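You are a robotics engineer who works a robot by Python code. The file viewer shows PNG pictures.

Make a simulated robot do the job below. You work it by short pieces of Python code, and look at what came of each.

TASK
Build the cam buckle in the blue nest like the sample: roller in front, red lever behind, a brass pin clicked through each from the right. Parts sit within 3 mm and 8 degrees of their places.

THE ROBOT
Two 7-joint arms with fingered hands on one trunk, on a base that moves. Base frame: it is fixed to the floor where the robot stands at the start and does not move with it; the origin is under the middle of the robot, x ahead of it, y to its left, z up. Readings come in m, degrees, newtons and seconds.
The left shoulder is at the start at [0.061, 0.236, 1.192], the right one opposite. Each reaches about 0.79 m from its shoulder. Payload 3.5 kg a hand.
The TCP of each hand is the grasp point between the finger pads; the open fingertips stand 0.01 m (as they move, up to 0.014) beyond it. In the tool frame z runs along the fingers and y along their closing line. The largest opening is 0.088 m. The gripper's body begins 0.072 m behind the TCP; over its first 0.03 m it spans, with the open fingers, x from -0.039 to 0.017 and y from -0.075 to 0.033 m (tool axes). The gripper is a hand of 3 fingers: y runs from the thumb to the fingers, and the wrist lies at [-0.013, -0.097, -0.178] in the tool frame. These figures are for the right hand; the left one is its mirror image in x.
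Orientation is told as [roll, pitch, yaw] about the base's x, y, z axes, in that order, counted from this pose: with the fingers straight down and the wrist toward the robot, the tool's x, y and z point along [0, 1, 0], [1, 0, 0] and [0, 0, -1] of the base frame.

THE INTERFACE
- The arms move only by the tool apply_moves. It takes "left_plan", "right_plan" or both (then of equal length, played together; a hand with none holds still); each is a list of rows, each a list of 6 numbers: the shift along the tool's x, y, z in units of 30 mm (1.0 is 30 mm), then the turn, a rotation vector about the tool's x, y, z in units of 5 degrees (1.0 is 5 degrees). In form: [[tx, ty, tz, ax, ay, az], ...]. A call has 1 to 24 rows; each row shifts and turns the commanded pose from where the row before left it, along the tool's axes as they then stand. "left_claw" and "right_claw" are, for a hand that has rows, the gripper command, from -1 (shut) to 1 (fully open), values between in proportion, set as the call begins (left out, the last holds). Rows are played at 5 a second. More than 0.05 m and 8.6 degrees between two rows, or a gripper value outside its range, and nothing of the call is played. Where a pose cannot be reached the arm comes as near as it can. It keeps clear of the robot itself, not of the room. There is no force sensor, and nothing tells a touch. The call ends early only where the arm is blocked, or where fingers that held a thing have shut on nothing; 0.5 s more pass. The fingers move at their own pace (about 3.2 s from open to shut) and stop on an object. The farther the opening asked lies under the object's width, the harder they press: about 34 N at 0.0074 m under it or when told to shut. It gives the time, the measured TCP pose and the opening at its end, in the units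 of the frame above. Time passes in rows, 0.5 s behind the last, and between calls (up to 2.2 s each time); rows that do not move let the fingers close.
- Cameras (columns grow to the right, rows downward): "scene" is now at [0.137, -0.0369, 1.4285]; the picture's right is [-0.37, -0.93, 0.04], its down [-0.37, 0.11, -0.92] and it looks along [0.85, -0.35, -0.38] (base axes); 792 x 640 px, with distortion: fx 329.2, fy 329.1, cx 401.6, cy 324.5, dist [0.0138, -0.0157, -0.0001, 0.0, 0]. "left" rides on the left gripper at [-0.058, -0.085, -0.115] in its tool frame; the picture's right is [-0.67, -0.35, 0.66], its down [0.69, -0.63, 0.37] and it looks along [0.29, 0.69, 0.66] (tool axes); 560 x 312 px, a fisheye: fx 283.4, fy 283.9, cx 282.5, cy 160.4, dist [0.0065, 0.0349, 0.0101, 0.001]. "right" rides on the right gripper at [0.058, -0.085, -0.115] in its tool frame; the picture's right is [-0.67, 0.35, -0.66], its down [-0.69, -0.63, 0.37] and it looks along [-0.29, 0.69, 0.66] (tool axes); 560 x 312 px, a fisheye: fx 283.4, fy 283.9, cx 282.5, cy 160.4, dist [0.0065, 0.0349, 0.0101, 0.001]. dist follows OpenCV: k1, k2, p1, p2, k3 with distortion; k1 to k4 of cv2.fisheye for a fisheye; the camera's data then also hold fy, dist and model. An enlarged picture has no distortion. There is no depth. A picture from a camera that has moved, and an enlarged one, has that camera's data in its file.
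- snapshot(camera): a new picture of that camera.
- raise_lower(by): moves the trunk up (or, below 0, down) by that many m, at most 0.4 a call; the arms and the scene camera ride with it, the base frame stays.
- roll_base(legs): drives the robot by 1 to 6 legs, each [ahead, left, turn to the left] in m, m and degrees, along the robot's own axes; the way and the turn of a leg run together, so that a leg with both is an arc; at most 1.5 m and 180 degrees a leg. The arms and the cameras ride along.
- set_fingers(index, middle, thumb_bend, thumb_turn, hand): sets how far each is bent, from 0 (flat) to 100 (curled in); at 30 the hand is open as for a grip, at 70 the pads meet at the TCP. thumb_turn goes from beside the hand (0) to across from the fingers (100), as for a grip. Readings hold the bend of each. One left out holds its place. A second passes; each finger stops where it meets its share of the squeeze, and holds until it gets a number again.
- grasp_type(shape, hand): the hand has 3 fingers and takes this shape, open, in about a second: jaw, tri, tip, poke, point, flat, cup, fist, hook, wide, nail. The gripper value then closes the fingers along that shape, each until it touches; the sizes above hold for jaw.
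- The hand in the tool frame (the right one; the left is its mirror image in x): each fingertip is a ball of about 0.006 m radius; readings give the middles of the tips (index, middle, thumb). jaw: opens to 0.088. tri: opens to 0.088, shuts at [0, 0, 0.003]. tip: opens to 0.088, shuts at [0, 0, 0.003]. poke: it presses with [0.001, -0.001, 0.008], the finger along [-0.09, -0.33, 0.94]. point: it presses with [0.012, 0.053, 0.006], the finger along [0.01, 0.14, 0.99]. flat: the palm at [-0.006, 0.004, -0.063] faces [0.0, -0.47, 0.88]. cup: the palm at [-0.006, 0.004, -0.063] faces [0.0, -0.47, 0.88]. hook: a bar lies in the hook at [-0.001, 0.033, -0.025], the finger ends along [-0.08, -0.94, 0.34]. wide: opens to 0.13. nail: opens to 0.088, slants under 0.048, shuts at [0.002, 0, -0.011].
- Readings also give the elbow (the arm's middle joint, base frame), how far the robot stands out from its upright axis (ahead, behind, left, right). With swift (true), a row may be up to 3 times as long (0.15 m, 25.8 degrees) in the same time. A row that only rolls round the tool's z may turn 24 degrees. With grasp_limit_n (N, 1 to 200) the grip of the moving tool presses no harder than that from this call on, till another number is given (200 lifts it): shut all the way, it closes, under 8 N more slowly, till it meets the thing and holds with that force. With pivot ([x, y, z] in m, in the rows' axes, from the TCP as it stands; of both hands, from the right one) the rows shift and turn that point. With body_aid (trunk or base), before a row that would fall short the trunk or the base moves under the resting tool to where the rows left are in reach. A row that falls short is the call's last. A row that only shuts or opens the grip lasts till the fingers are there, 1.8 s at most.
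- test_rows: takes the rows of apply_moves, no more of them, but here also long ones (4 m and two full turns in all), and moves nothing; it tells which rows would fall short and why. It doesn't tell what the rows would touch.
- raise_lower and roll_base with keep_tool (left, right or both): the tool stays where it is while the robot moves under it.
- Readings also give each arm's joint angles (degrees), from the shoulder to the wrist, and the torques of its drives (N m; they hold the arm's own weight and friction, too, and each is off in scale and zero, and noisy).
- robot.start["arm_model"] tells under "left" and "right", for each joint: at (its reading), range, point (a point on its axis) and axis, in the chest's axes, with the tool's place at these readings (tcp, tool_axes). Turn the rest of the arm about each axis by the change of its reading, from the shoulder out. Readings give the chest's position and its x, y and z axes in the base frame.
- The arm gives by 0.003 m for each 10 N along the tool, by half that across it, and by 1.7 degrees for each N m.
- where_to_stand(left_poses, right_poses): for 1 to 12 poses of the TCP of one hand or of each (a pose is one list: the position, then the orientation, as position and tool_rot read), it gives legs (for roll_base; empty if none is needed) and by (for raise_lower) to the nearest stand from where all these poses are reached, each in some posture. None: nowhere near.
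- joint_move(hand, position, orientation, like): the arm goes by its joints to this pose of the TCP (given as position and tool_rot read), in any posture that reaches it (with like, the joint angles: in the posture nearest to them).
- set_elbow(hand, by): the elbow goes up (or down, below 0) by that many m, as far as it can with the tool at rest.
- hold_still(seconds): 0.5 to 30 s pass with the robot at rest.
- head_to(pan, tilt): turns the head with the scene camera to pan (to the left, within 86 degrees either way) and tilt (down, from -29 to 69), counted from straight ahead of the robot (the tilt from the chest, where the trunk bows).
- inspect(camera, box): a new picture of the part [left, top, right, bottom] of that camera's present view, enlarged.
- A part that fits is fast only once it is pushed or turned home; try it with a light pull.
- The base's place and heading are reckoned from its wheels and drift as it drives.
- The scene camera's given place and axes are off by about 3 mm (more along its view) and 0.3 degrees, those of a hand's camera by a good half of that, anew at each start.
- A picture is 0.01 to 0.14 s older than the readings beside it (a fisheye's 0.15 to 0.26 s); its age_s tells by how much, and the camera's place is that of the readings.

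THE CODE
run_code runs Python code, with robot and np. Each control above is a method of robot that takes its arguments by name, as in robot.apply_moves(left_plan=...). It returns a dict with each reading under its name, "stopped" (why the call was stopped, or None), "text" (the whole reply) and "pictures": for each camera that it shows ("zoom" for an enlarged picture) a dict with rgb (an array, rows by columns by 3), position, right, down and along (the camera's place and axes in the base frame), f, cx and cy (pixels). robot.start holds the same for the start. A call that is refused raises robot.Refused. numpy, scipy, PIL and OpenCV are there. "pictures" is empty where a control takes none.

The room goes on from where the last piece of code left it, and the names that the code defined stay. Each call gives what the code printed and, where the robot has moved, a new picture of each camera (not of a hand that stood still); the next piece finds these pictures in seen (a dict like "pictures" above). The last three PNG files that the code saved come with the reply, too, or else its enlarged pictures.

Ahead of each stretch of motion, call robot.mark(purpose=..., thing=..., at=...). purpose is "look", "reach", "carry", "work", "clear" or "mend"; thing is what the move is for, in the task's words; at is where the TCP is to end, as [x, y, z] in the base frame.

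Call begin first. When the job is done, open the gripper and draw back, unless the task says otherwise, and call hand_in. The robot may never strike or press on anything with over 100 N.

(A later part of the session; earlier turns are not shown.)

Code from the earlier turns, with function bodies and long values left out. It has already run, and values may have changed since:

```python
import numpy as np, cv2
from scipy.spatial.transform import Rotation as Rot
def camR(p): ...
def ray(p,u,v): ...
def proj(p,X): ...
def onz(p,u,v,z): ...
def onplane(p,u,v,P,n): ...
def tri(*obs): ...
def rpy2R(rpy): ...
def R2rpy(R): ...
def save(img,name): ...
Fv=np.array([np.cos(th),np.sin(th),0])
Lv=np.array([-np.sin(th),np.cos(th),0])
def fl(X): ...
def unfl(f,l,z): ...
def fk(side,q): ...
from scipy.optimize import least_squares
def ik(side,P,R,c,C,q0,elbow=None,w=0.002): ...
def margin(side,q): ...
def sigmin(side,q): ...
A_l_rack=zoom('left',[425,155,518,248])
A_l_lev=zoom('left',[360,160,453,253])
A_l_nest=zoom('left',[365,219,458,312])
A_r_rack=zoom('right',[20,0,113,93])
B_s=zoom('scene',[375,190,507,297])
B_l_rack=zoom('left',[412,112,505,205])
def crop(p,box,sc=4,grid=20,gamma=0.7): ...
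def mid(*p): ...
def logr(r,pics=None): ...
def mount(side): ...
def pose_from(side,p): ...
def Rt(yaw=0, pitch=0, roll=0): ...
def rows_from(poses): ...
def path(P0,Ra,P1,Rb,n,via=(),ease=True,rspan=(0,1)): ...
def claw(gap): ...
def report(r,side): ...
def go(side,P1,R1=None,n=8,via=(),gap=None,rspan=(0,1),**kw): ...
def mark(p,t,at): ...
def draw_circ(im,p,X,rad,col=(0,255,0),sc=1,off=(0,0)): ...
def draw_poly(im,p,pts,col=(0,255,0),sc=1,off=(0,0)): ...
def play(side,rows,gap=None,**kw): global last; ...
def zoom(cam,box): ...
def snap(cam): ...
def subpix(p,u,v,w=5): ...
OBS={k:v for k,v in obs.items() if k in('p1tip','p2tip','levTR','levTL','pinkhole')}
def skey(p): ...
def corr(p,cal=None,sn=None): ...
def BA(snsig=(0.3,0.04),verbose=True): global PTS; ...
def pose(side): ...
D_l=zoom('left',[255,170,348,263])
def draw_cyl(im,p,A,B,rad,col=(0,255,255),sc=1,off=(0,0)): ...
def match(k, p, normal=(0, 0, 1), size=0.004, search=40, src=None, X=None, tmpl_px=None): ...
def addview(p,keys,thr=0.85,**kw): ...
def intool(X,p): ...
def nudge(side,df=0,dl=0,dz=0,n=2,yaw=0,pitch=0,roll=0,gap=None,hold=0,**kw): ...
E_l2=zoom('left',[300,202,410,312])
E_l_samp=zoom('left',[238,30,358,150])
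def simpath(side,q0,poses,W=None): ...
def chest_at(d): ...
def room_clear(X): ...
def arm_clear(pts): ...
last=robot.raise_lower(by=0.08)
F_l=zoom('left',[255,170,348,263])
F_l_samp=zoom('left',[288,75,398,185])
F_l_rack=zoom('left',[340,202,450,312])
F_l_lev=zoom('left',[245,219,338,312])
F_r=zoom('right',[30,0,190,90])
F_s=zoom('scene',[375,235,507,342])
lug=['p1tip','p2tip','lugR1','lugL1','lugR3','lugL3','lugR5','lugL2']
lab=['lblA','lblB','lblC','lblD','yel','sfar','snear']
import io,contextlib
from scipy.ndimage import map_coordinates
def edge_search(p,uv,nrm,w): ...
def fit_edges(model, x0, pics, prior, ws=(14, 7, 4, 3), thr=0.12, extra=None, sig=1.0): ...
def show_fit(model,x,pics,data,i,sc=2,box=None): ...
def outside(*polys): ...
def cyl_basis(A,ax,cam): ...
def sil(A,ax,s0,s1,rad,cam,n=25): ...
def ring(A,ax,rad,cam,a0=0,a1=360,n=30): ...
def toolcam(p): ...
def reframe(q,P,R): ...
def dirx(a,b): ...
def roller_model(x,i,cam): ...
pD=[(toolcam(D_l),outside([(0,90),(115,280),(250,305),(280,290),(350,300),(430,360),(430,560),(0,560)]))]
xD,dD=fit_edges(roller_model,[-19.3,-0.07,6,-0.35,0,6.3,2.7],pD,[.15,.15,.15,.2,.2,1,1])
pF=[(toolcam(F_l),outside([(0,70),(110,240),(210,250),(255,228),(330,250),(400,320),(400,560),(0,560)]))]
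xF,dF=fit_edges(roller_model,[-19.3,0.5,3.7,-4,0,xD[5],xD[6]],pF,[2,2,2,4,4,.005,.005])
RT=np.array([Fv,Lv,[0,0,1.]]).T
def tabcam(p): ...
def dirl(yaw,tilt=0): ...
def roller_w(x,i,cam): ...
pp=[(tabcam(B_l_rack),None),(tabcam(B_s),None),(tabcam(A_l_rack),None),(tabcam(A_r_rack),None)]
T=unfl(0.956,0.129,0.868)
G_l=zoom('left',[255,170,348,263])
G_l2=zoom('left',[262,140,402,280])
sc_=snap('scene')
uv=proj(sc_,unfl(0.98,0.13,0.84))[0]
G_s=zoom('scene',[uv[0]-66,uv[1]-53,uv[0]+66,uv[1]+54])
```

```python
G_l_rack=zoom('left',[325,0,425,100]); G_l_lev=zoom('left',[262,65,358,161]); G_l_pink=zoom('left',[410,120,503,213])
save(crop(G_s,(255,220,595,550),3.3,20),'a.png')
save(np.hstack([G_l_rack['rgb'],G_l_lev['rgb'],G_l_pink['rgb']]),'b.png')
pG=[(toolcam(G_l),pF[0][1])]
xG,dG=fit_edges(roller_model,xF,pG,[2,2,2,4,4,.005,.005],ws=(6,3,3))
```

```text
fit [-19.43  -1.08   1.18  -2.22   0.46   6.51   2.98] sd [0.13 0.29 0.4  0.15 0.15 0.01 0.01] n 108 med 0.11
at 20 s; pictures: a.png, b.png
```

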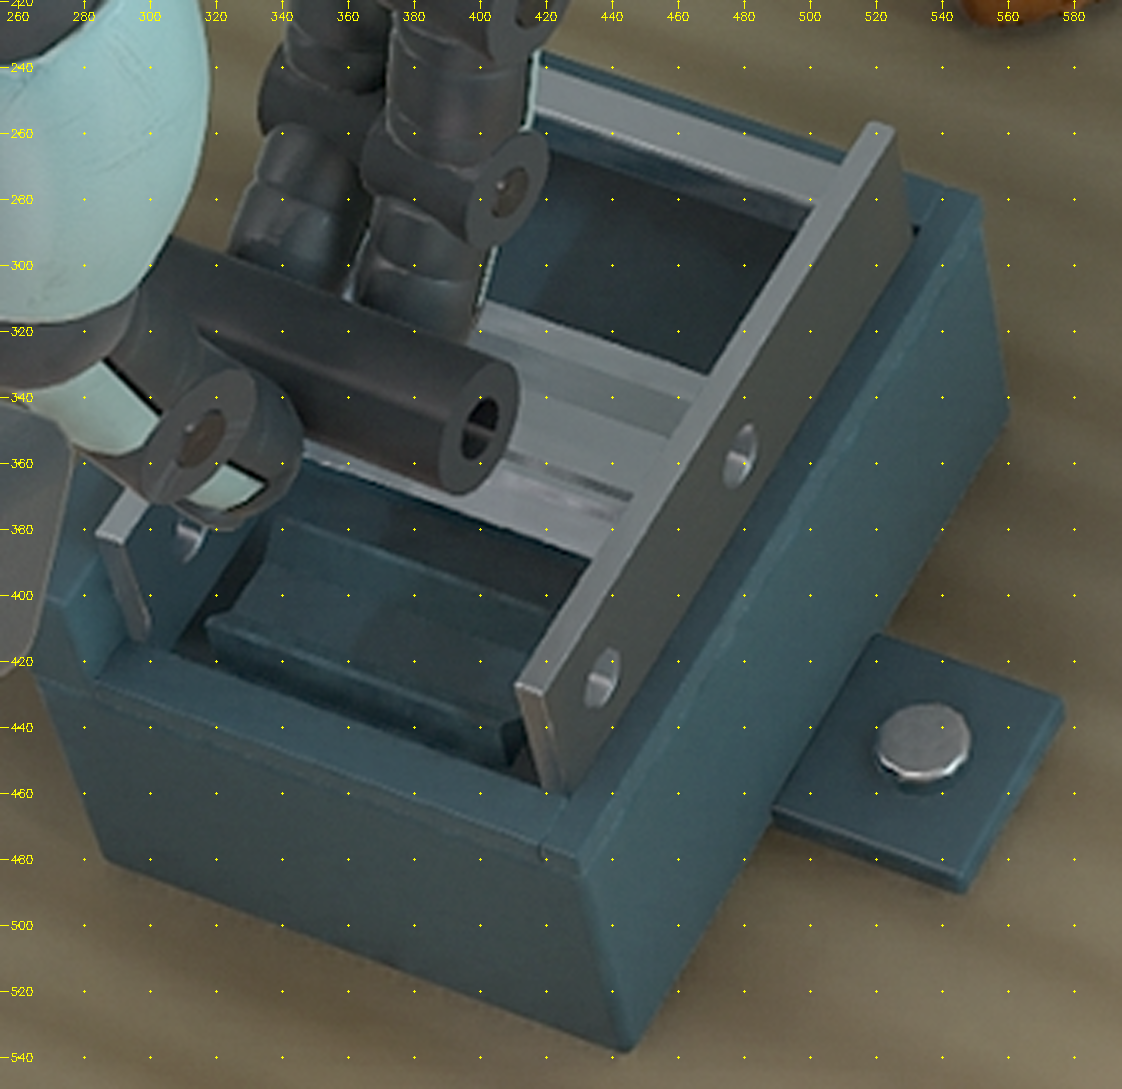

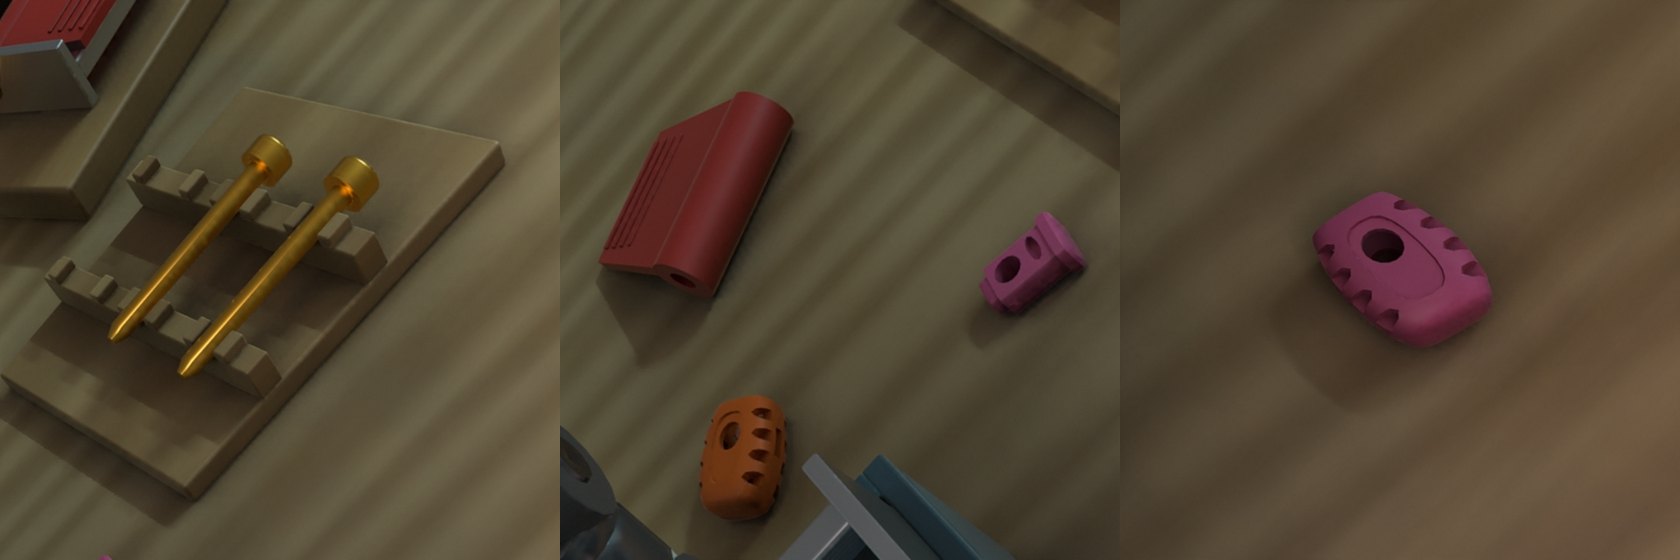

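```python
OBS['p1tip'].append((G_l_rack,112.5,338.5)); OBS['p2tip'].append((G_l_rack,183,373.5))
OBS['pinkhole']+=[(G_l_lev,447,269),(G_s,694.5,287)]
OBS['levTR']+=[(G_l_lev,100,133),(G_s,758,55.5),(F_l_lev,220.5,213.5)]; OBS['levTL']+=[(G_l_lev,39,262),(G_s,672,58.5),(F_l_lev,142.5,364)]
OBS['lugR1'].append((G_l_rack,193,180)); OBS['lugL1'].append((G_l_rack,103,285)); OBS['lugR5'].append((G_l_rack,333,226))
OBS['bigpink']=[(G_l_pink,262,245.5),(G_s,616,594)]
OBS['orange']=[(G_l_lev,170,435),(G_s,577.5,191.5),(A_l_lev,232.5,450)]
OBS['bolt']=[(G_l2,431,139),(G_s,534.5,444),(A_l_nest,412.5,433)]
OBS['hF']=[(G_l2,370,227),(G_s,437,425)]
OBS['hB']=[(G_l2,283,128),(G_s,478.5,357.5),(A_l_nest,320.5,437)]
OBS['hFL']=[(G_l2,195,397.5),(G_s,313,381)]
OBS['cFR']=[(G_l2,371.5,254),(G_s,414.8,428.8)]
OBS['cFL']=[(G_l2,183.5,435),(G_s,287.8,382.8)]
OBS['cBR']=[(G_l2,162.5,14.5),(G_s,521,257.3),(A_l_nest,257.5,305.8)]
OBS['tabF']=[(G_l2,506,147),(G_s,546,486),(A_l_nest,467,472)]
OBS['tabB']=[(G_l2,434,80),(G_s,576,431),(A_l_nest,430,386.5)]
BA(snsig=(1.2,0.15))
for k in ['hF','hB','hFL','cFR','cFL','cBR']: print(k,intool(PTS[k],G_l))
Pg,Rg=pose_from('left',corr(G_l,np.zeros(6)))
pG=[(toolcam(G_l),pF[0][1]),(reframe(corr(G_s),Pg,Rg),outside([(0,0),(312,0),(312,320),(350,335),(350,600),(0,600)]))]
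xG,dG=fit_edges(roller_model,xG,pG[:1],[2,2,2,4,4,.005,.005])
xG2,dG2=fit_edges(roller_model,xG,pG,[2,2,2,4,4,.2,.2],ws=(5,3,2))
save(np.hstack([show_fit(roller_model,xG2,pG,dG2,0,1.25),show_fit(roller_model,xG2,pG,dG2,1,5,(290,260,430,400))]),'a.png')
```

```text
rms px 0.54 tips [-1.7  4.8  3.4 -5.9 -0.2  1.8  0.8  5.1 -0.3 -8.4]
  big ('lugR5', ('left', np.float64(0.9149), np.float64(-0.4571), np.float64(1.0681))) [-2.6 -0.6]
scene [-1.12 -0.61  3.79 -0.08  0.07  0.04] +- [1.52 1.46 1.84 0.14 0.14 0.14]
left [ 0.16  2.11 -0.35 -0.13  0.06 -0.03] +- [0.39 0.51 1.49 0.12 0.11 0.12]
right [ 0.18 -0.34  0.53  0.11 -0.05 -0.13] +- [0.58 0.64 1.67 0.14 0.14 0.13]
left [ 0.809  -0.3209  0.9851] [-1.61 -0.3   0.6  -0.11  0.02 -0.24]
left [ 0.87   -0.4499  1.2606] [ 0.23  0.28 -0.72  0.02  0.09  0.08]
left [ 0.8975 -0.5324  1.0135] [ 0.2  -1.23 -2.96  0.17 -0.17 -0.02]
left [ 0.8978 -0.5335  0.9222] [-1.19 -0.66 -1.09 -0.1  -0.    0.05]
left [ 0.8982 -0.5338  0.9202] [ 0.48  0.05  0.21 -0.05 -0.01  0.01]
left [ 0.9011 -0.5356  0.9589] [ 0.12  1.42  0.94  0.07 -0.03  0.07]
left [ 0.9149 -0.4571  1.0681] [ 0.42  0.02  3.29 -0.03  0.09 -0.03]
right [ 0.6641 -0.7806  1.1681] [-0.08  0.03 -0.41  0.06 -0.04 -0.03]
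right [ 0.6644 -0.7788  1.209 ] [-0.19  0.84  0.35 -0.03 -0.02 -0.05]
scene [ 0.5258 -0.4177  1.3857] [-0.1  -0.3   0.    0.01  0.01  0.03]
scene [ 0.5478 -0.4196  1.3389] [ 0.11  0.32 -0.11  0.02 -0.01 -0.  ]
scene [ 0.5481 -0.421   1.3394] [-0.16  0.06 -0.26  0.02  0.01  0.01]
scene [ 0.6032 -0.4292  1.235 ] [-0.03 -0.18  0.59 -0.08  0.   -0.03]
p1tip [1.1001 0.0164 0.7977] [1.23 0.62 1.58]
p2tip [1.0739 0.0165 0.7977] [1.19 0.63 1.58]
levTR [1.1798 0.0899 0.7827] [1.46 0.7  1.69]
levTL [1.1656 0.1207 0.783 ] [1.47 0.74 1.69]
pinkhole [1.0633 0.0666 0.786 ] [1.22 0.68 1.62]
lblA [ 1.2912 -0.0736  0.7917] [1.61 0.79 1.71]
lblB [ 1.2737 -0.0776  0.7917] [1.57 0.76 1.7 ]
lblC [ 1.2759 -0.0049  0.7915] [1.65 0.72 1.71]
lblD [ 1.2579 -0.009   0.7918] [1.61 0.71 1.71]
yel [ 1.3334 -0.0303  0.7895] [1.84 0.85 1.78]
sfar [ 1.1907 -0.0853  0.811 ] [1.35 0.68 1.6 ]
snear [ 1.1794 -0.0388  0.8115] [1.34 0.63 1.58]
rolR [ 1.1269 -0.0295  0.8014] [1.25 0.6  1.59]
lugR1 [ 1.1165 -0.0242  0.7974] [1.23 0.6  1.59]
lugL1 [1.1168 0.0059 0.7976] [1.25 0.62 1.59]
lugR3 [ 1.0943 -0.024   0.798 ] [1.2  0.6  1.58]
lugL3 [1.0944 0.0061 0.7977] [1.21 0.61 1.58]
lugR5 [ 1.069  -0.0237  0.7974] [1.16 0.61 1.57]
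lugL2 [1.1052 0.0061 0.7977] [1.24 0.62 1.64]
bigpink [0.9395 0.0395 0.789 ] [1.14 0.8  1.8 ]
orange [1.085  0.1223 0.7897] [1.36 0.75 1.69]
bolt [0.9825 0.0897 0.7855] [1.2  0.77 1.75]
hF [0.9569 0.1069 0.8231] [1.42 0.8  2.11]
hB [0.9847 0.1064 0.8236] [1.19 0.76 1.63]
hFL [0.9596 0.1541 0.8188] [3.12 1.11 4.44]
cFR [0.948  0.1083 0.8325] [1.42 0.81 2.14]
cFL [0.9495 0.1548 0.8305] [3.95 1.38 5.66]
cBR [1.0204 0.1074 0.8335] [1.22 0.74 1.58]
tabF [0.9708 0.0805 0.7822] [1.18 0.77 1.76]
tabB [0.9938 0.0799 0.783 ] [1.2  0.75 1.73]
hF [-22.4369   2.9055  45.601 ]
hB [-20.4298  30.6515  44.947 ]
hFL [24.8772  1.3287 49.0197]
cFR [-21.9657  -6.1384  36.1611]
cFL [24.4546 -8.804  37.3814]
cBR [-16.3536  66.0783  34.8163]
fit [-19.26  -0.84   1.35  -2.25   0.48   6.51   2.98] sd [0.12 0.28 0.39 0.15 0.15 0.   0.01] n 108 med 0.12
fit [-18.38   1.16   4.13  -2.3    0.43   6.69   3.01] sd [0.08 0.18 0.26 0.15 0.14 0.03 0.04] n 221 med 0.49
at 20 s; pictures: a.png
```

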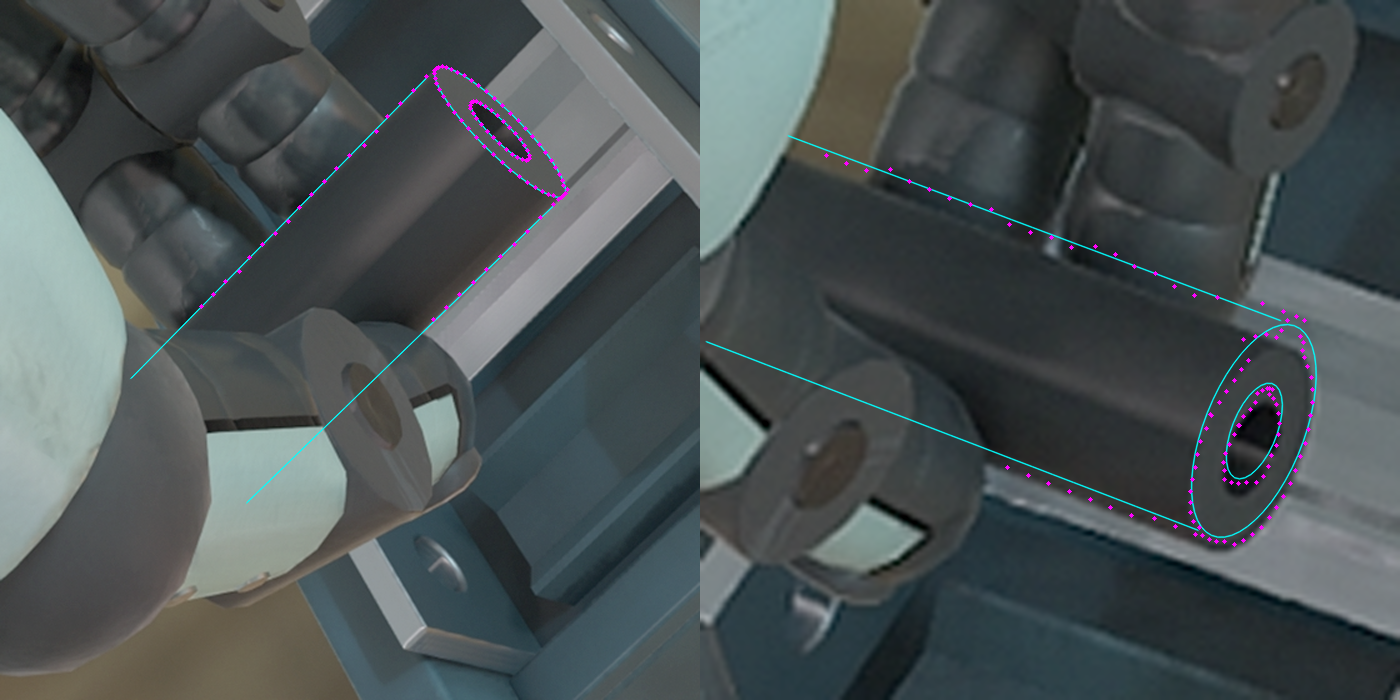

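```python
G_lb=zoom('left',[255,170,348,263]); G_l2b=zoom('left',[262,140,402,280]); G_sb=zoom('scene',[uv[0]-66,uv[1]-53,uv[0]+66,uv[1]+54])
def shift(a,b,box):
    l,t,r_,bb=box; f=lambda p: cv2.cvtColor(p['rgb'][t:bb,l:r_],cv2.COLOR_RGB2GRAY).astype(np.float32)
    return np.round(cv2.phaseCorrelate(f(a),f(b),cv2.createHanningWindow((r_-l,bb-t),cv2.CV_32F))[0],2)
print(shift(G_l2,G_l2b,(300,60,540,400)),shift(G_l2,G_l2b,(170,130,270,230)),shift(G_s,G_sb,(350,300,430,380)),shift(G_s,G_sb,(420,300,600,500)))
for p in (G_l,G_l2,G_l_rack,G_lb,G_s,G_sb): print(p['position'],p['along'],p['f'],p['cx'],p['cy'],p['age_s'])
print(tri((corr(G_l),*proj(pG[0][0],xG[:3]*1e-3)[0]),(corr(G_s),400.2,349.2)))
print(intool(tri((corr(G_l),*proj(pG[0][0],xG[:3]*1e-3)[0]),(corr(G_s),400.2,349.2))[0],G_l))
print(proj(toolcam(G_l2),xG[:3]*1e-3))
```

```text
[-0.    0.01] [ 0.02 -0.  ] [ 0.03 -0.02] [ 0.02 -0.01]
[ 0.809  -0.3209  0.9851] [ 0.7306 -0.1395 -0.6684] 1598.7 164.8 -54.5 0.235
[ 0.809  -0.3209  0.9851] [ 0.7306 -0.1395 -0.6684] 1014.1 77.7 77.7 0.235
[ 0.809  -0.3209  0.9851] [ 0.7306 -0.1395 -0.6684] 1190.3 -175.7 818.8 0.235
[ 0.809  -0.3209  0.9851] [ 0.7306 -0.1395 -0.6684] 1598.7 164.8 -54.5 0.235
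[ 0.5478 -0.4196  1.3389] [ 0.5937 -0.039  -0.8037] 1964.2 763.1 331.2 0.026
[ 0.5478 -0.4196  1.3389] [ 0.5937 -0.039  -0.8037] 1964.2 763.1 331.2 0.026
(array([ 0.9014, -0.3342,  0.8648]), [0.0005227995503723837, 0.0005227995503723535])
[-18.814    0.3865   3.812 ]
[[226.5175 178.2952]]
at 20 s; pictures: 101_zoom.png, 102_zoom.png, 103_zoom.png
```

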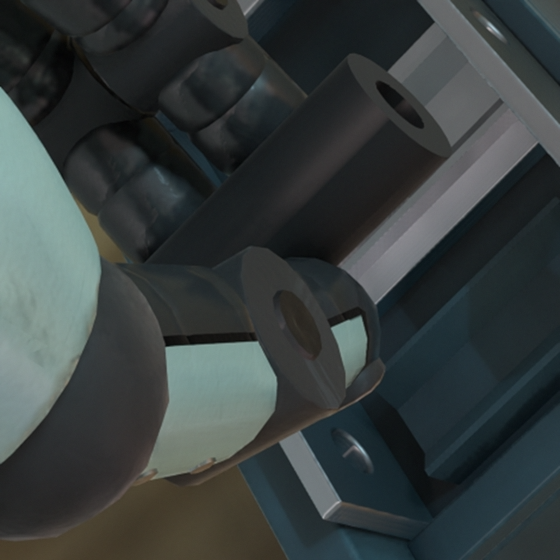

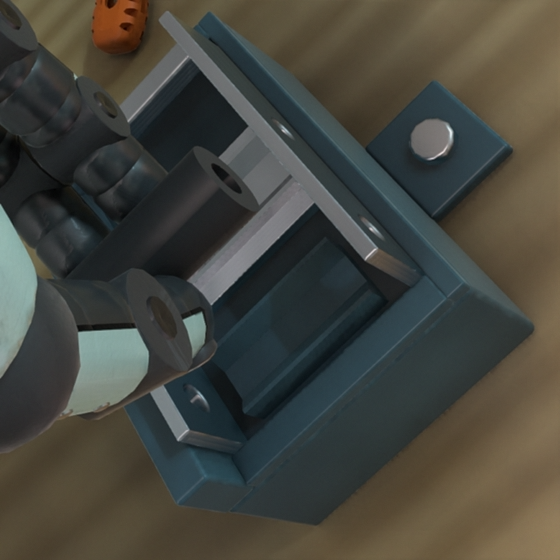

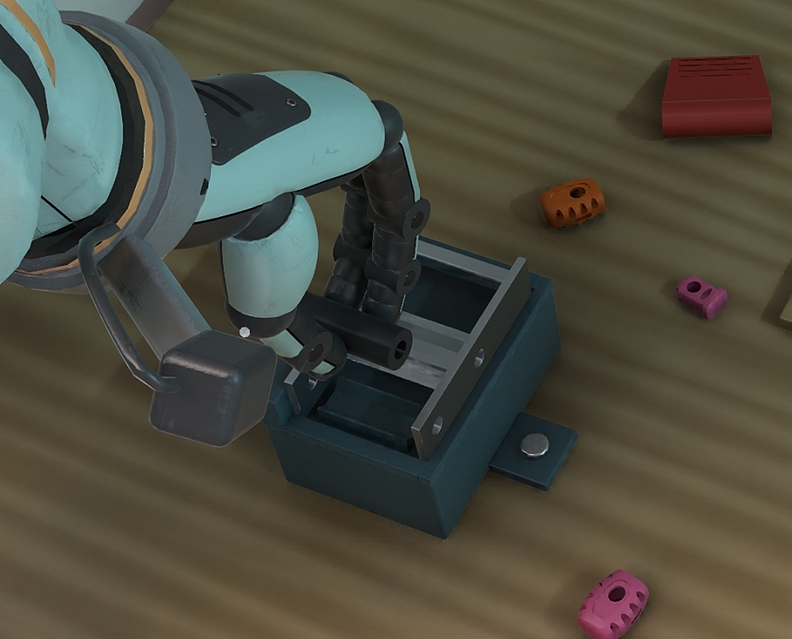

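```python
def seg(a,b,n=15,m=0.08): a=np.array(a,float); b=np.array(b,float); return a+np.outer(np.linspace(m,1-m,n),b-a)
def frame_local(g):
    W,t,Lf,u1,u2,v,rh,nf,nr,nl,nb,ztop,zbot=g
    def hole(u,l): a=np.linspace(0,2*np.pi,24); return np.stack([u+rh*np.cos(a),l+0*a,v+rh*np.sin(a)],1)
    return dict(Ri=seg((0,0,0),(Lf,0,0),30,.03),Ro=seg((0,-t,0),(Lf,-t,0),30,.03),Li=seg((0,W,0),(Lf,W,0),30,.03),Lo=seg((0,W+t,0),(Lf,W+t,0),30,.03),
      RFv=seg((0,0,0),(0,0,-14),10),RFvo=seg((0,-t,0),(0,-t,-14),10),LFv=seg((0,W+t,0),(0,W+t,-14),10),LFvi=seg((0,W,0),(0,W,-14),10),
      RB=seg((Lf,0,0),(Lf,-t,0),5,.25),LB=seg((Lf,W,0),(Lf,W+t,0),5,.25),RBv=seg((Lf,-t,0),(Lf,-t,-14),10),
      hF=hole(u1,-t),hB=hole(u2,-t),hFL=hole(u1,W),hBL=hole(u2,W),
      nFb=seg((nf,nr,zbot),(nf,nl,zbot),20),nRb1=seg((nf,nr,zbot),(20,nr,zbot),8),nRb2=seg((52,nr,zbot),(nb,nr,zbot),8),
      nFLv=seg((nf,nl,zbot),(nf,nl,ztop),12),nBRv=seg((nb,nr,zbot),(nb,nr,ztop),12),nBt=seg((nb,nr,ztop),(nb,W,ztop),20))
def place(x,pts): return (x[:3]+Rot.from_euler('xyz',x[3:6],degrees=True).apply(pts))*1e-3
occG=[(0,0),(40,0),(130,100),(150,150),(195,138),(265,195),(255,225),(205,275),(225,350),(170,392),(100,430),(0,470)]
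occGs=[(0,0),(425,0),(428,260),(408,325),(418,345),(400,374),(350,360),(325,384),(290,366),(275,380),(262,430),(0,450)]
use=[[k for k in frame_local(np.ones(13)) if k not in('nBt','hBL','LB')]]*2+[['Ri','Ro','Li','Lo','RB','LB','hB','hBL','nRb2','nBRv','nBt','RBv']]
def frame_model(x,i,cam):
    d=frame_local(x[6:19]); xx=x[:6].copy()
    if i>0: xx[:3]+=x[19+3*(i-1):22+3*(i-1)]
    return [place(xx,d[k]) for k in use[i]]
pp=[(tabcam(G_l2),outside(occG)),(tabcam(G_s),outside(occGs)),(tabcam(A_l_nest),None)]
x0=[947.6,109.7,833.2,0,0,-0.7, 42.6,3,73,9,37,-10,2.7, -5.5,-7.5,52.5,78.5,-16.5,-53]+[0]*6
xf,df_=fit_edges(frame_model,x0,pp,[2,2,2,.15,.15,1, 2,1,2,2,2,2,1, 3,3,3,3,3,3]+[0.4]*6,ws=(8,5,3,2),thr=0.1)
save(show_fit(frame_model,xf,pp,df_,0,2),'a.png'); save(show_fit(frame_model,xf,pp,df_,1,3,(255,220,595,550)),'b.png'); save(show_fit(frame_model,xf,pp,df_,2,2.5,(80,270,480,560)),'c.png')
```

```text
fit [947.59 109.77 833.23  -0.05  -0.08  -0.55  42.13   3.08  72.87   8.83  36.98  -9.65   3.04  -6.67  -7.49  52.51  78.85 -10.48 -52.79   0.08  -0.07  -0.14
  -0.    -0.13   0.13] sd [0.17 0.07 0.36 0.11 0.14 0.04 0.09 0.03 0.17 0.11 0.17 0.15 0.06 0.17 0.11 0.19 0.24 1.44 0.32 0.19 0.19 0.35 0.22 0.13 0.4 ] n 700 med 0.26
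at 20 s; pictures: a.png, b.png, c.png
```

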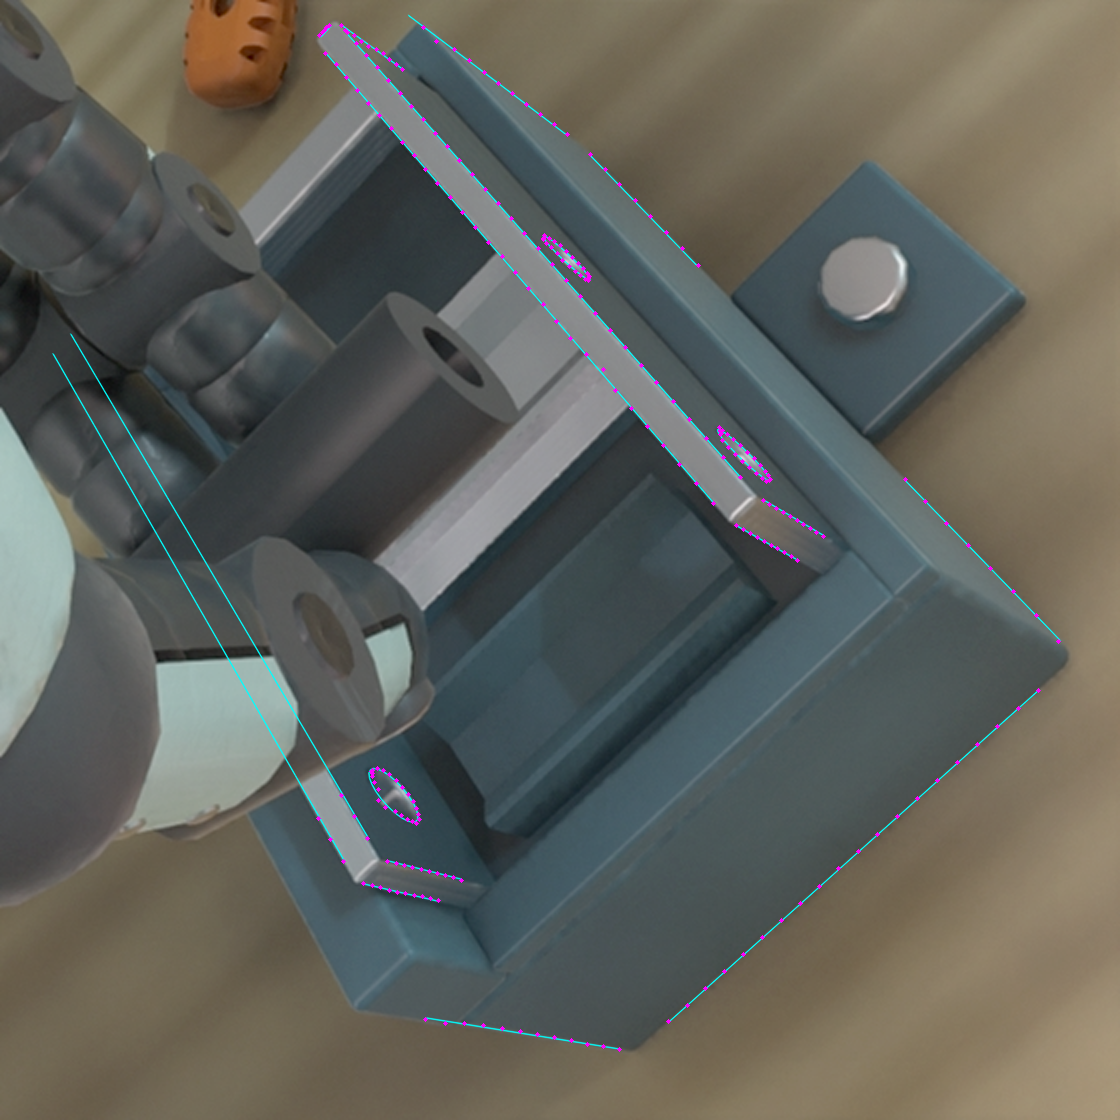

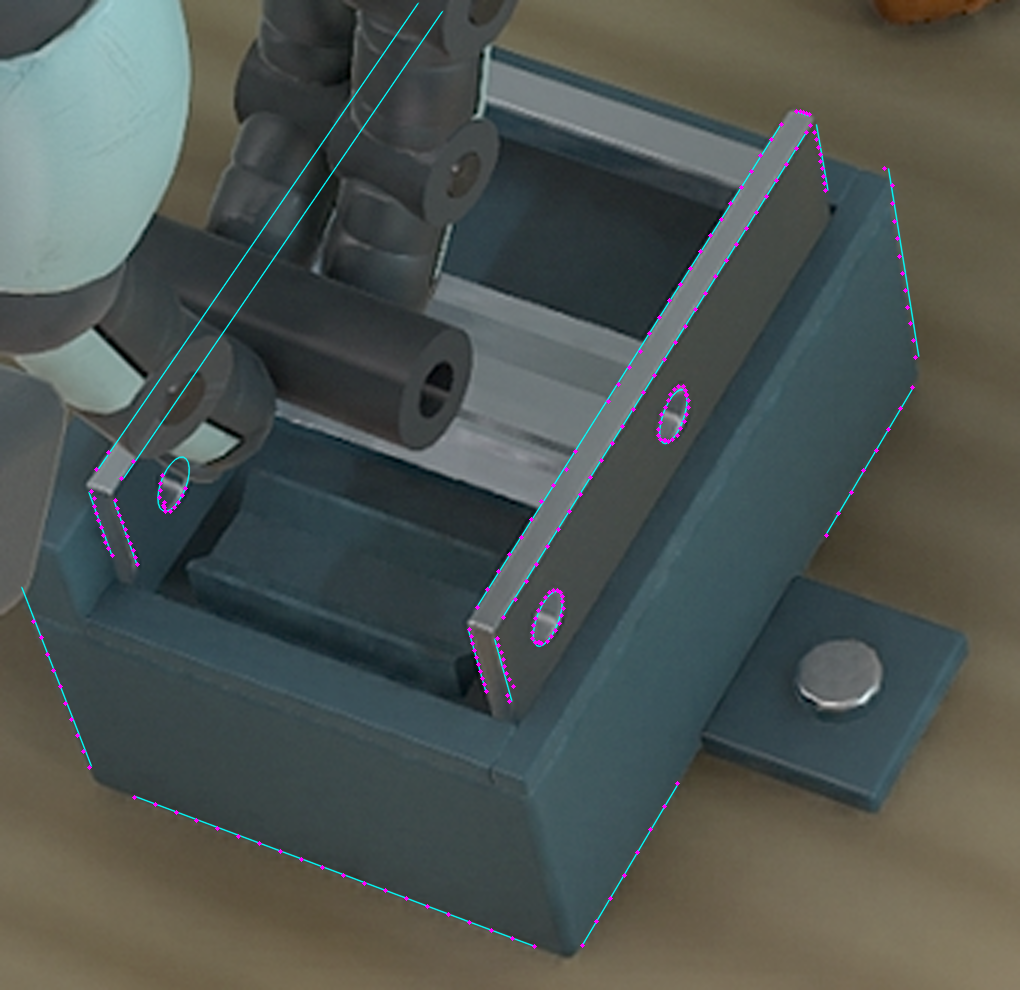

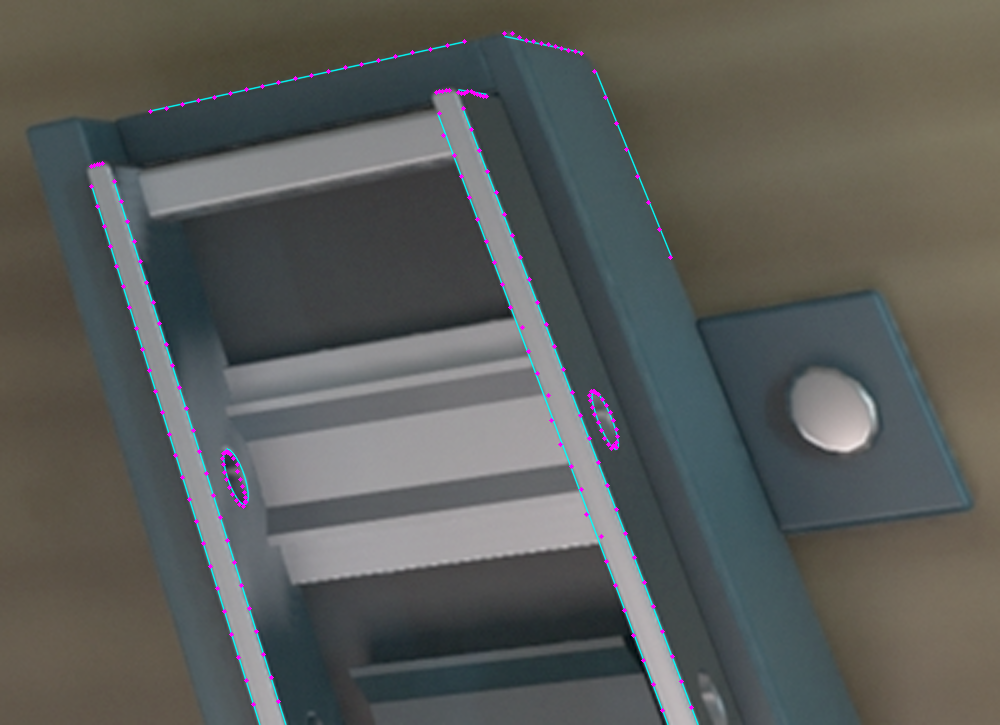

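```python
FG=xf[6:19].copy(); FX=xf[:6].copy()
def frame_world(x): return RT@x[:3]*1e-3, RT@Rot.from_euler('xyz',x[3:6],degrees=True).as_matrix()
def align(a,b):
    v=np.cross(a,b); s_=np.linalg.norm(v); return Rot.from_rotvec(v/(s_+1e-12)*np.arctan2(s_,a@b)).as_matrix()
def go_rel(side,Pa,Ra,Pb,Rb,n,hold=2,via=(),gap=None,rspan=(0,1),**kw):
    print('move by',fl(Pb-Pa)*1000,'turn',RT.T@np.degrees(Rot.from_matrix(Rb@Ra.T).as_rotvec()))
    return play(side,rows_from(path(Pa,Ra,Pb,Rb,n,via,rspan=rspan))+[[0.]*6]*hold,gap,**kw)
O,RF=frame_world(FX)
A=np.array([-18.7,0.35,3.0])*1e-3; ax=dirx(-2.25,0.45)
R1=align(Rg@ax,RF[:,1])@Rg
P1=O+RF@np.array([FG[3],0.6,9.5])*1e-3-R1@A
mark('carry','roller',P1)
go_rel('left',Pg,Rg,P1,R1,5)
H_l=zoom('left',[255,170,348,263]); H_l2=zoom('left',[245,125,405,285]); H_s=zoom('scene',[275,269,407,376])
save(crop(H_l2,(0,0,560,560),2,40),'a.png'); save(crop(H_s,(255,220,595,550),3,20),'b.png')
```

```text
move by [  0.7183  -1.313  -22.3806] turn [ 1.4317 -0.0117  2.3927]
t 21.1 stopped None | pose [0.9559 0.1296 0.8453] [ 0.43  0.12 -2.94] | read [0.956  0.1287 0.8454] [0.4, 0.2, -30.0]
  gap 0.01 bend [67.0, 66.0, 65.0, 100.0] tips [[-0.0046, 0.0103, 0.0034], [0.0094, 0.01, 0.0023], [0.0005, -0.0111, 0.0016]]
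  q [29.4, 28.2, -18.0, 115.8, 59.8, -104.0, 49.2] tau [7.77, 3.33, 2.12, 4.92, 0.17, -0.1, -0.03] elbow [0.6146 0.2265 0.8941] chest [0.4169, -0.4066, 1.1424]
at 21 s; pictures: scene, left, a.png, b.png
```

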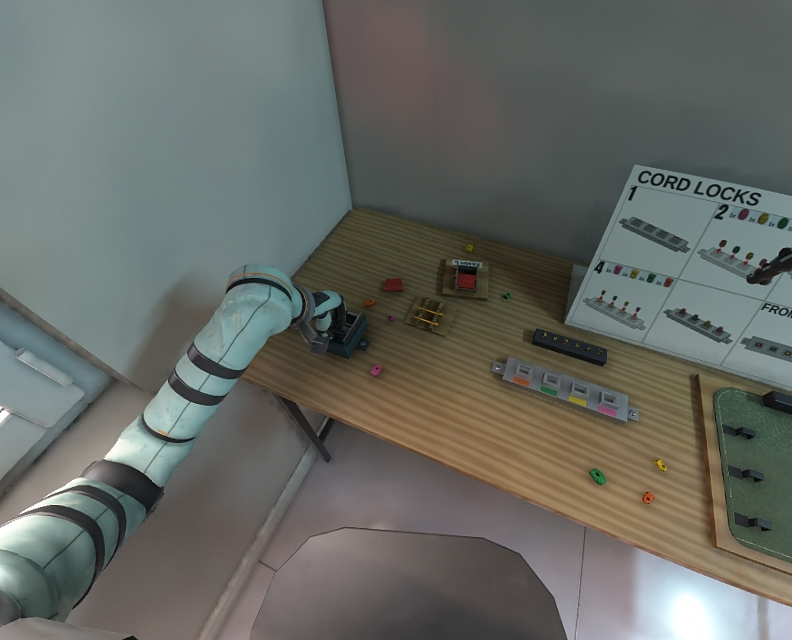

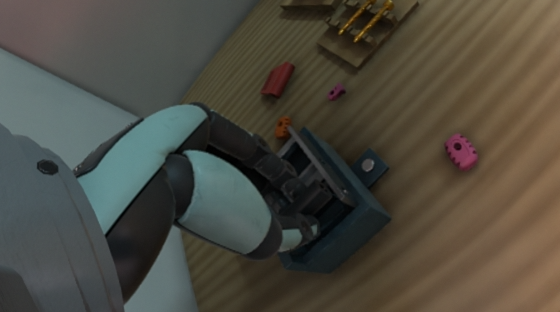

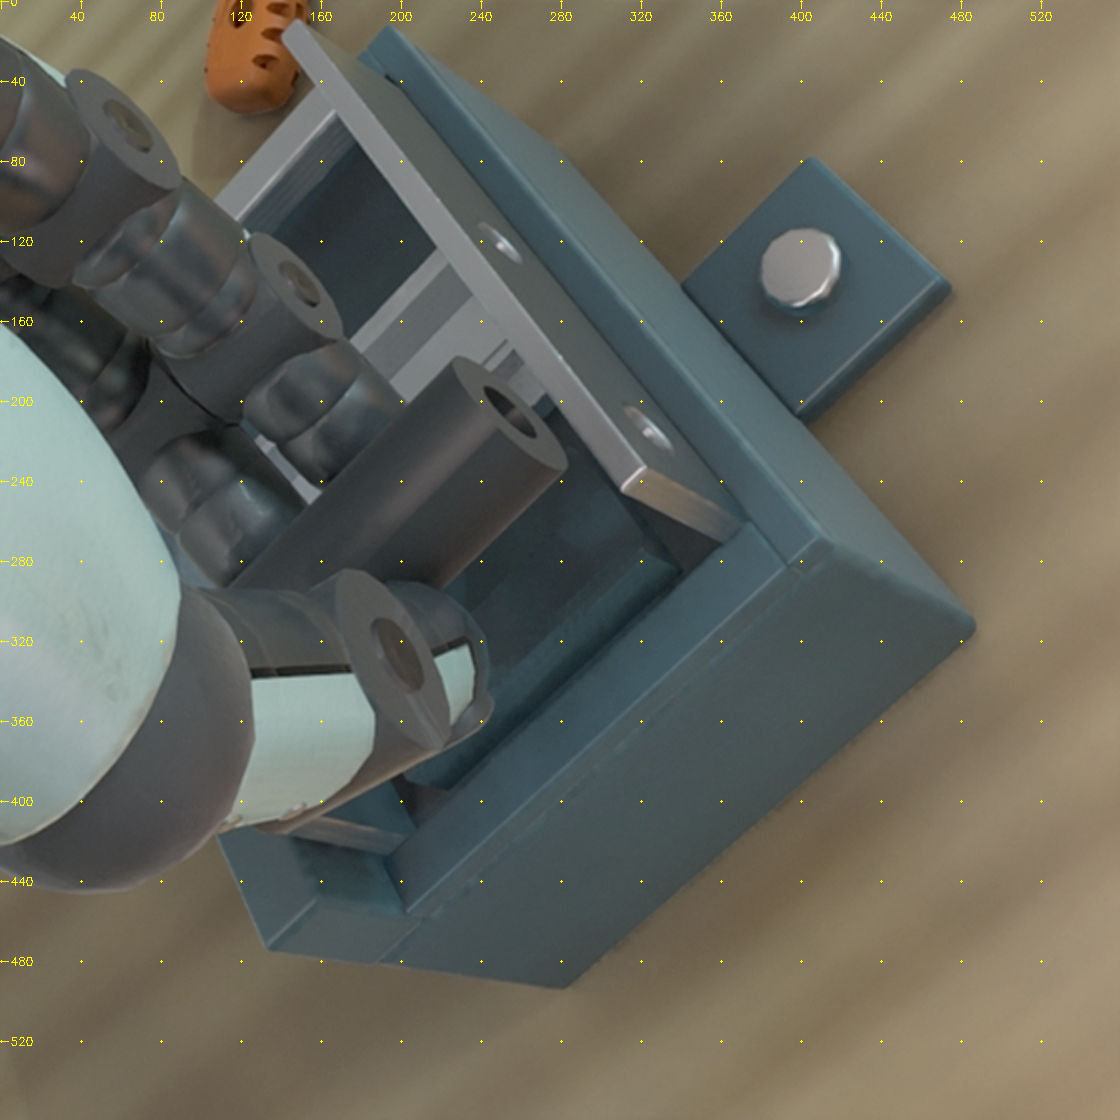

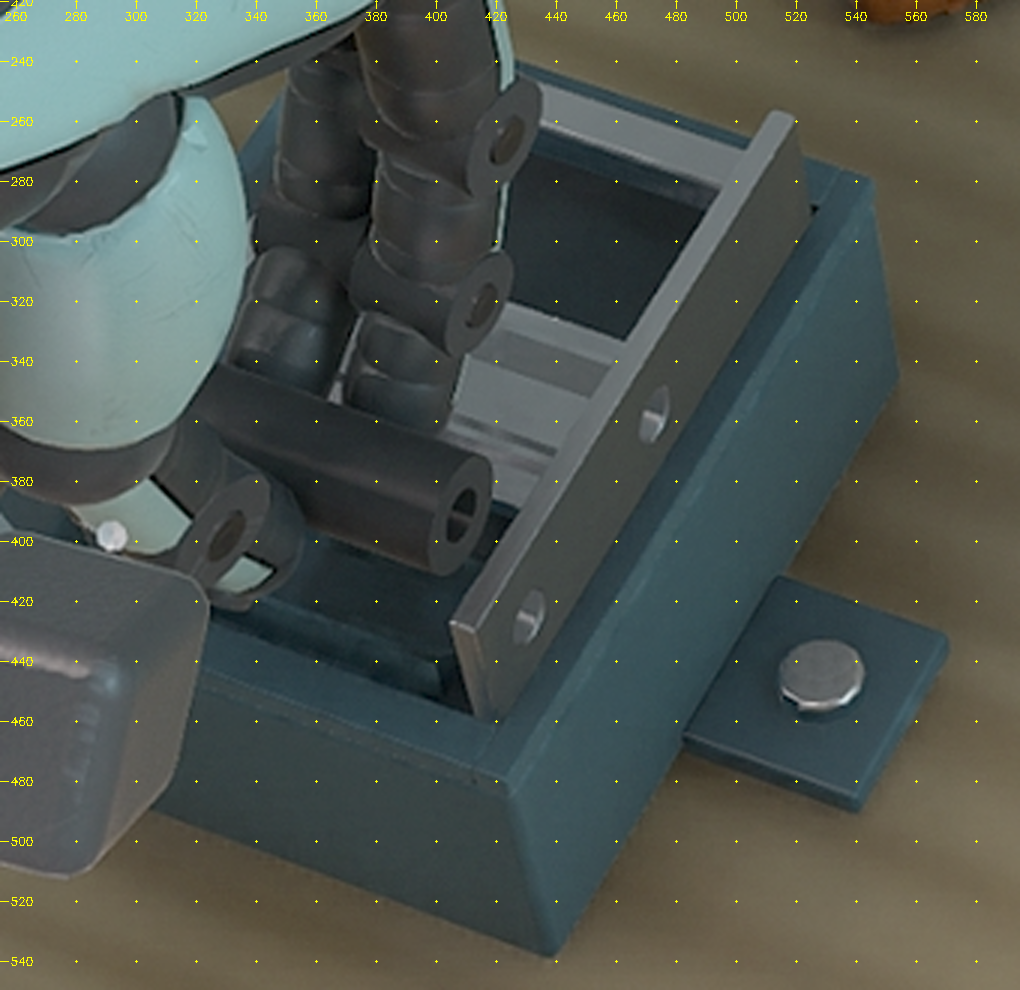

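```python
def register(p,keys,mask=None,ws=(12,6,3,2),x0=None,prior=(3,3,3,.25,.25,.4),thr=0.1):
    d=frame_local(FG); m=lambda x,i,cam:[place(x,d[k]) for k in keys]
    pp=[(tabcam(p),mask)]; x,dat=fit_edges(m,FX if x0 is None else x0,pp,prior,ws=ws,thr=thr)
    register.show=lambda sc=2,box=None: show_fit(m,x,pp,dat,0,sc,box)
    return x
def framecam(p,x): return reframe(corr(p),*frame_world(x))
kR=['Ri','Ro','RFv','RFvo','RB','RBv','hF','hB','nFb','nRb1','nRb2','nFLv','nBRv']
xh=register(H_l2,kR); i1=register.show(1.25)
xs=register(H_s,kR,outside([(0,380),(330,400),(320,500),(0,560)]),ws=(5,3,2)); i2=register.show(2.5,(320,250,600,530))
save(np.hstack([i1,i2]),'a.png')
def roller_f(x,i,cam):
    A=x[:3]*1e-3; ax=dirl(x[3],x[4]); r_=x[5]*1e-3
    return sil(A,ax,0.001,0.036,r_,cam)+[ring(A,ax,r_,cam,n=50),ring(A,ax,x[6]*1e-3,cam)]
pH=[(framecam(H_l,xh),pF[0][1]),(framecam(H_s,xs),outside([(0,0),(332,0),(332,360),(360,380),(360,600),(0,600)]))]
x1,d1=fit_edges(roller_f,[FG[3],0.6,9.5,0,0,6.5,3],pH[:1],[2,2,2,3,3,.005,.005])
x2,d2=fit_edges(roller_f,x1,pH,[2,2,2,3,3,.2,.2],ws=(6,3,2))
save(np.hstack([show_fit(roller_f,x2,pH,d2,0,1.25),show_fit(roller_f,x2,pH,d2,1,5,(310,310,450,450))]),'b.png')
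Oh,RFh=frame_world(xh); print('in tool',intool(Oh+RFh@x2[:3]*1e-3,H_l),intool(Oh+RFh@x1[:3]*1e-3,H_l))
```

```text
fit [947.21 109.56 834.29   0.07  -0.22  -0.31] sd [0.14 0.05 0.19 0.06 0.15 0.04] n 202 med 0.16
fit [947.9  109.73 832.98   0.03   0.13  -0.37] sd [0.47 0.4  0.85 0.13 0.18 0.08] n 187 med 0.28
fit [ 1.48 -2.04 19.95  4.13  1.94  6.5   3.  ] sd [0.52 0.19 0.66 0.28 0.26 0.01 0.01] n 79 med 1.18
fit [ 4.69 -0.85 15.45  5.16  3.08  6.91  1.44] sd [0.21 0.09 0.29 0.26 0.24 0.03 0.12] n 188 med 0.79
in tool [-21.1336  -3.0241  -4.6566] [-22.4368  -6.2069  -9.1475]
at 21 s; pictures: a.png, b.png
```

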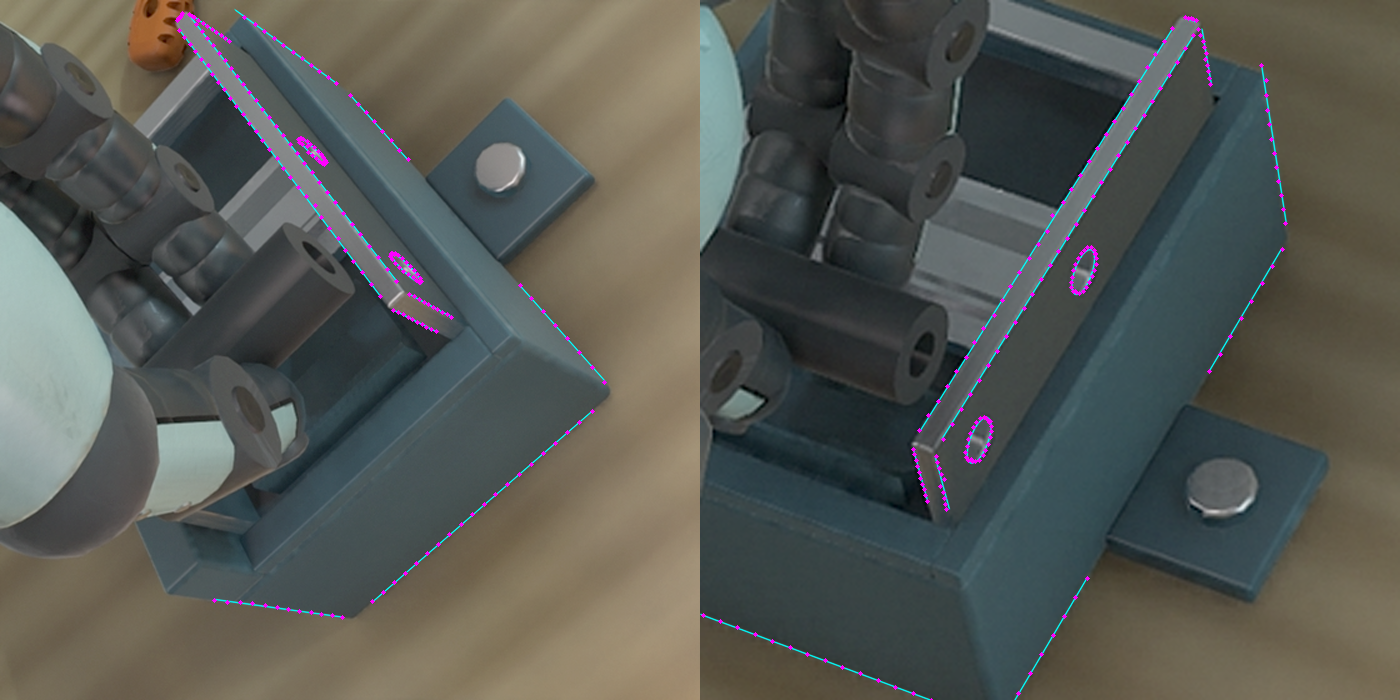

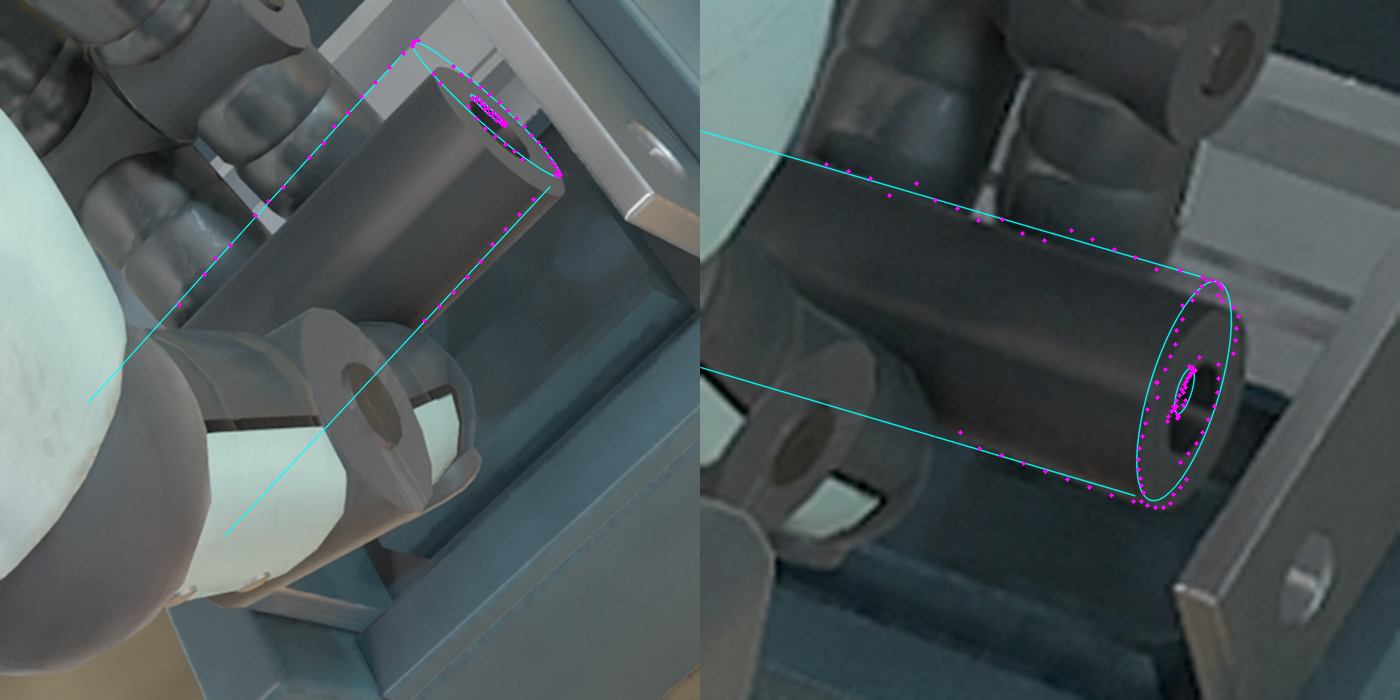

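```python
def toolpose_in_frame(p,x):
    P,R=pose_from(p['cam'],corr(p,np.zeros(6))); O,RF=frame_world(x); return RF.T@(P-O),RF.T@R
def ang(d): return [np.degrees(np.arctan2(-d[0],d[1])),np.degrees(np.arcsin(d[2]))]
Pf,Rf=toolpose_in_frame(H_l,xh)
x0=np.r_[(Pf+Rf@A)*1e3,ang(Rf@ax),6.5,3]; print(x0)
x1,d1=fit_edges(roller_f,x0,pH[:1],[2,2,2,3,3,.005,.005],ws=(6,3,2))
x2,d2=fit_edges(roller_f,x0,pH,[2,2,2,3,3,.2,.2],ws=(5,3,2))
save(np.hstack([show_fit(roller_f,x2,pH,d2,0,1.25),show_fit(roller_f,x2,pH,d2,1,5,(310,310,450,450))]),'b.png')
print('in tool',Rf.T@(x1[:3]-Pf*1e3),Rf.T@(x2[:3]-Pf*1e3))
```

```text
[ 8.1321  1.4694  7.7868 -0.3857 -0.0934  6.5     3.    ]
fit [ 6.71  0.95  9.73 -0.28 -0.16  6.5   3.  ] sd [0.27 0.11 0.37 0.15 0.15 0.01 0.01] n 107 med 0.19
fit [ 7.57  1.3   8.55 -0.3  -0.18  6.57  2.97] sd [0.13 0.06 0.18 0.14 0.15 0.02 0.04] n 217 med 0.18
in tool [-19.2677  -1.0584   1.0583] [-18.8937  -0.2073   2.2341]
at 21 s; pictures: b.png
```

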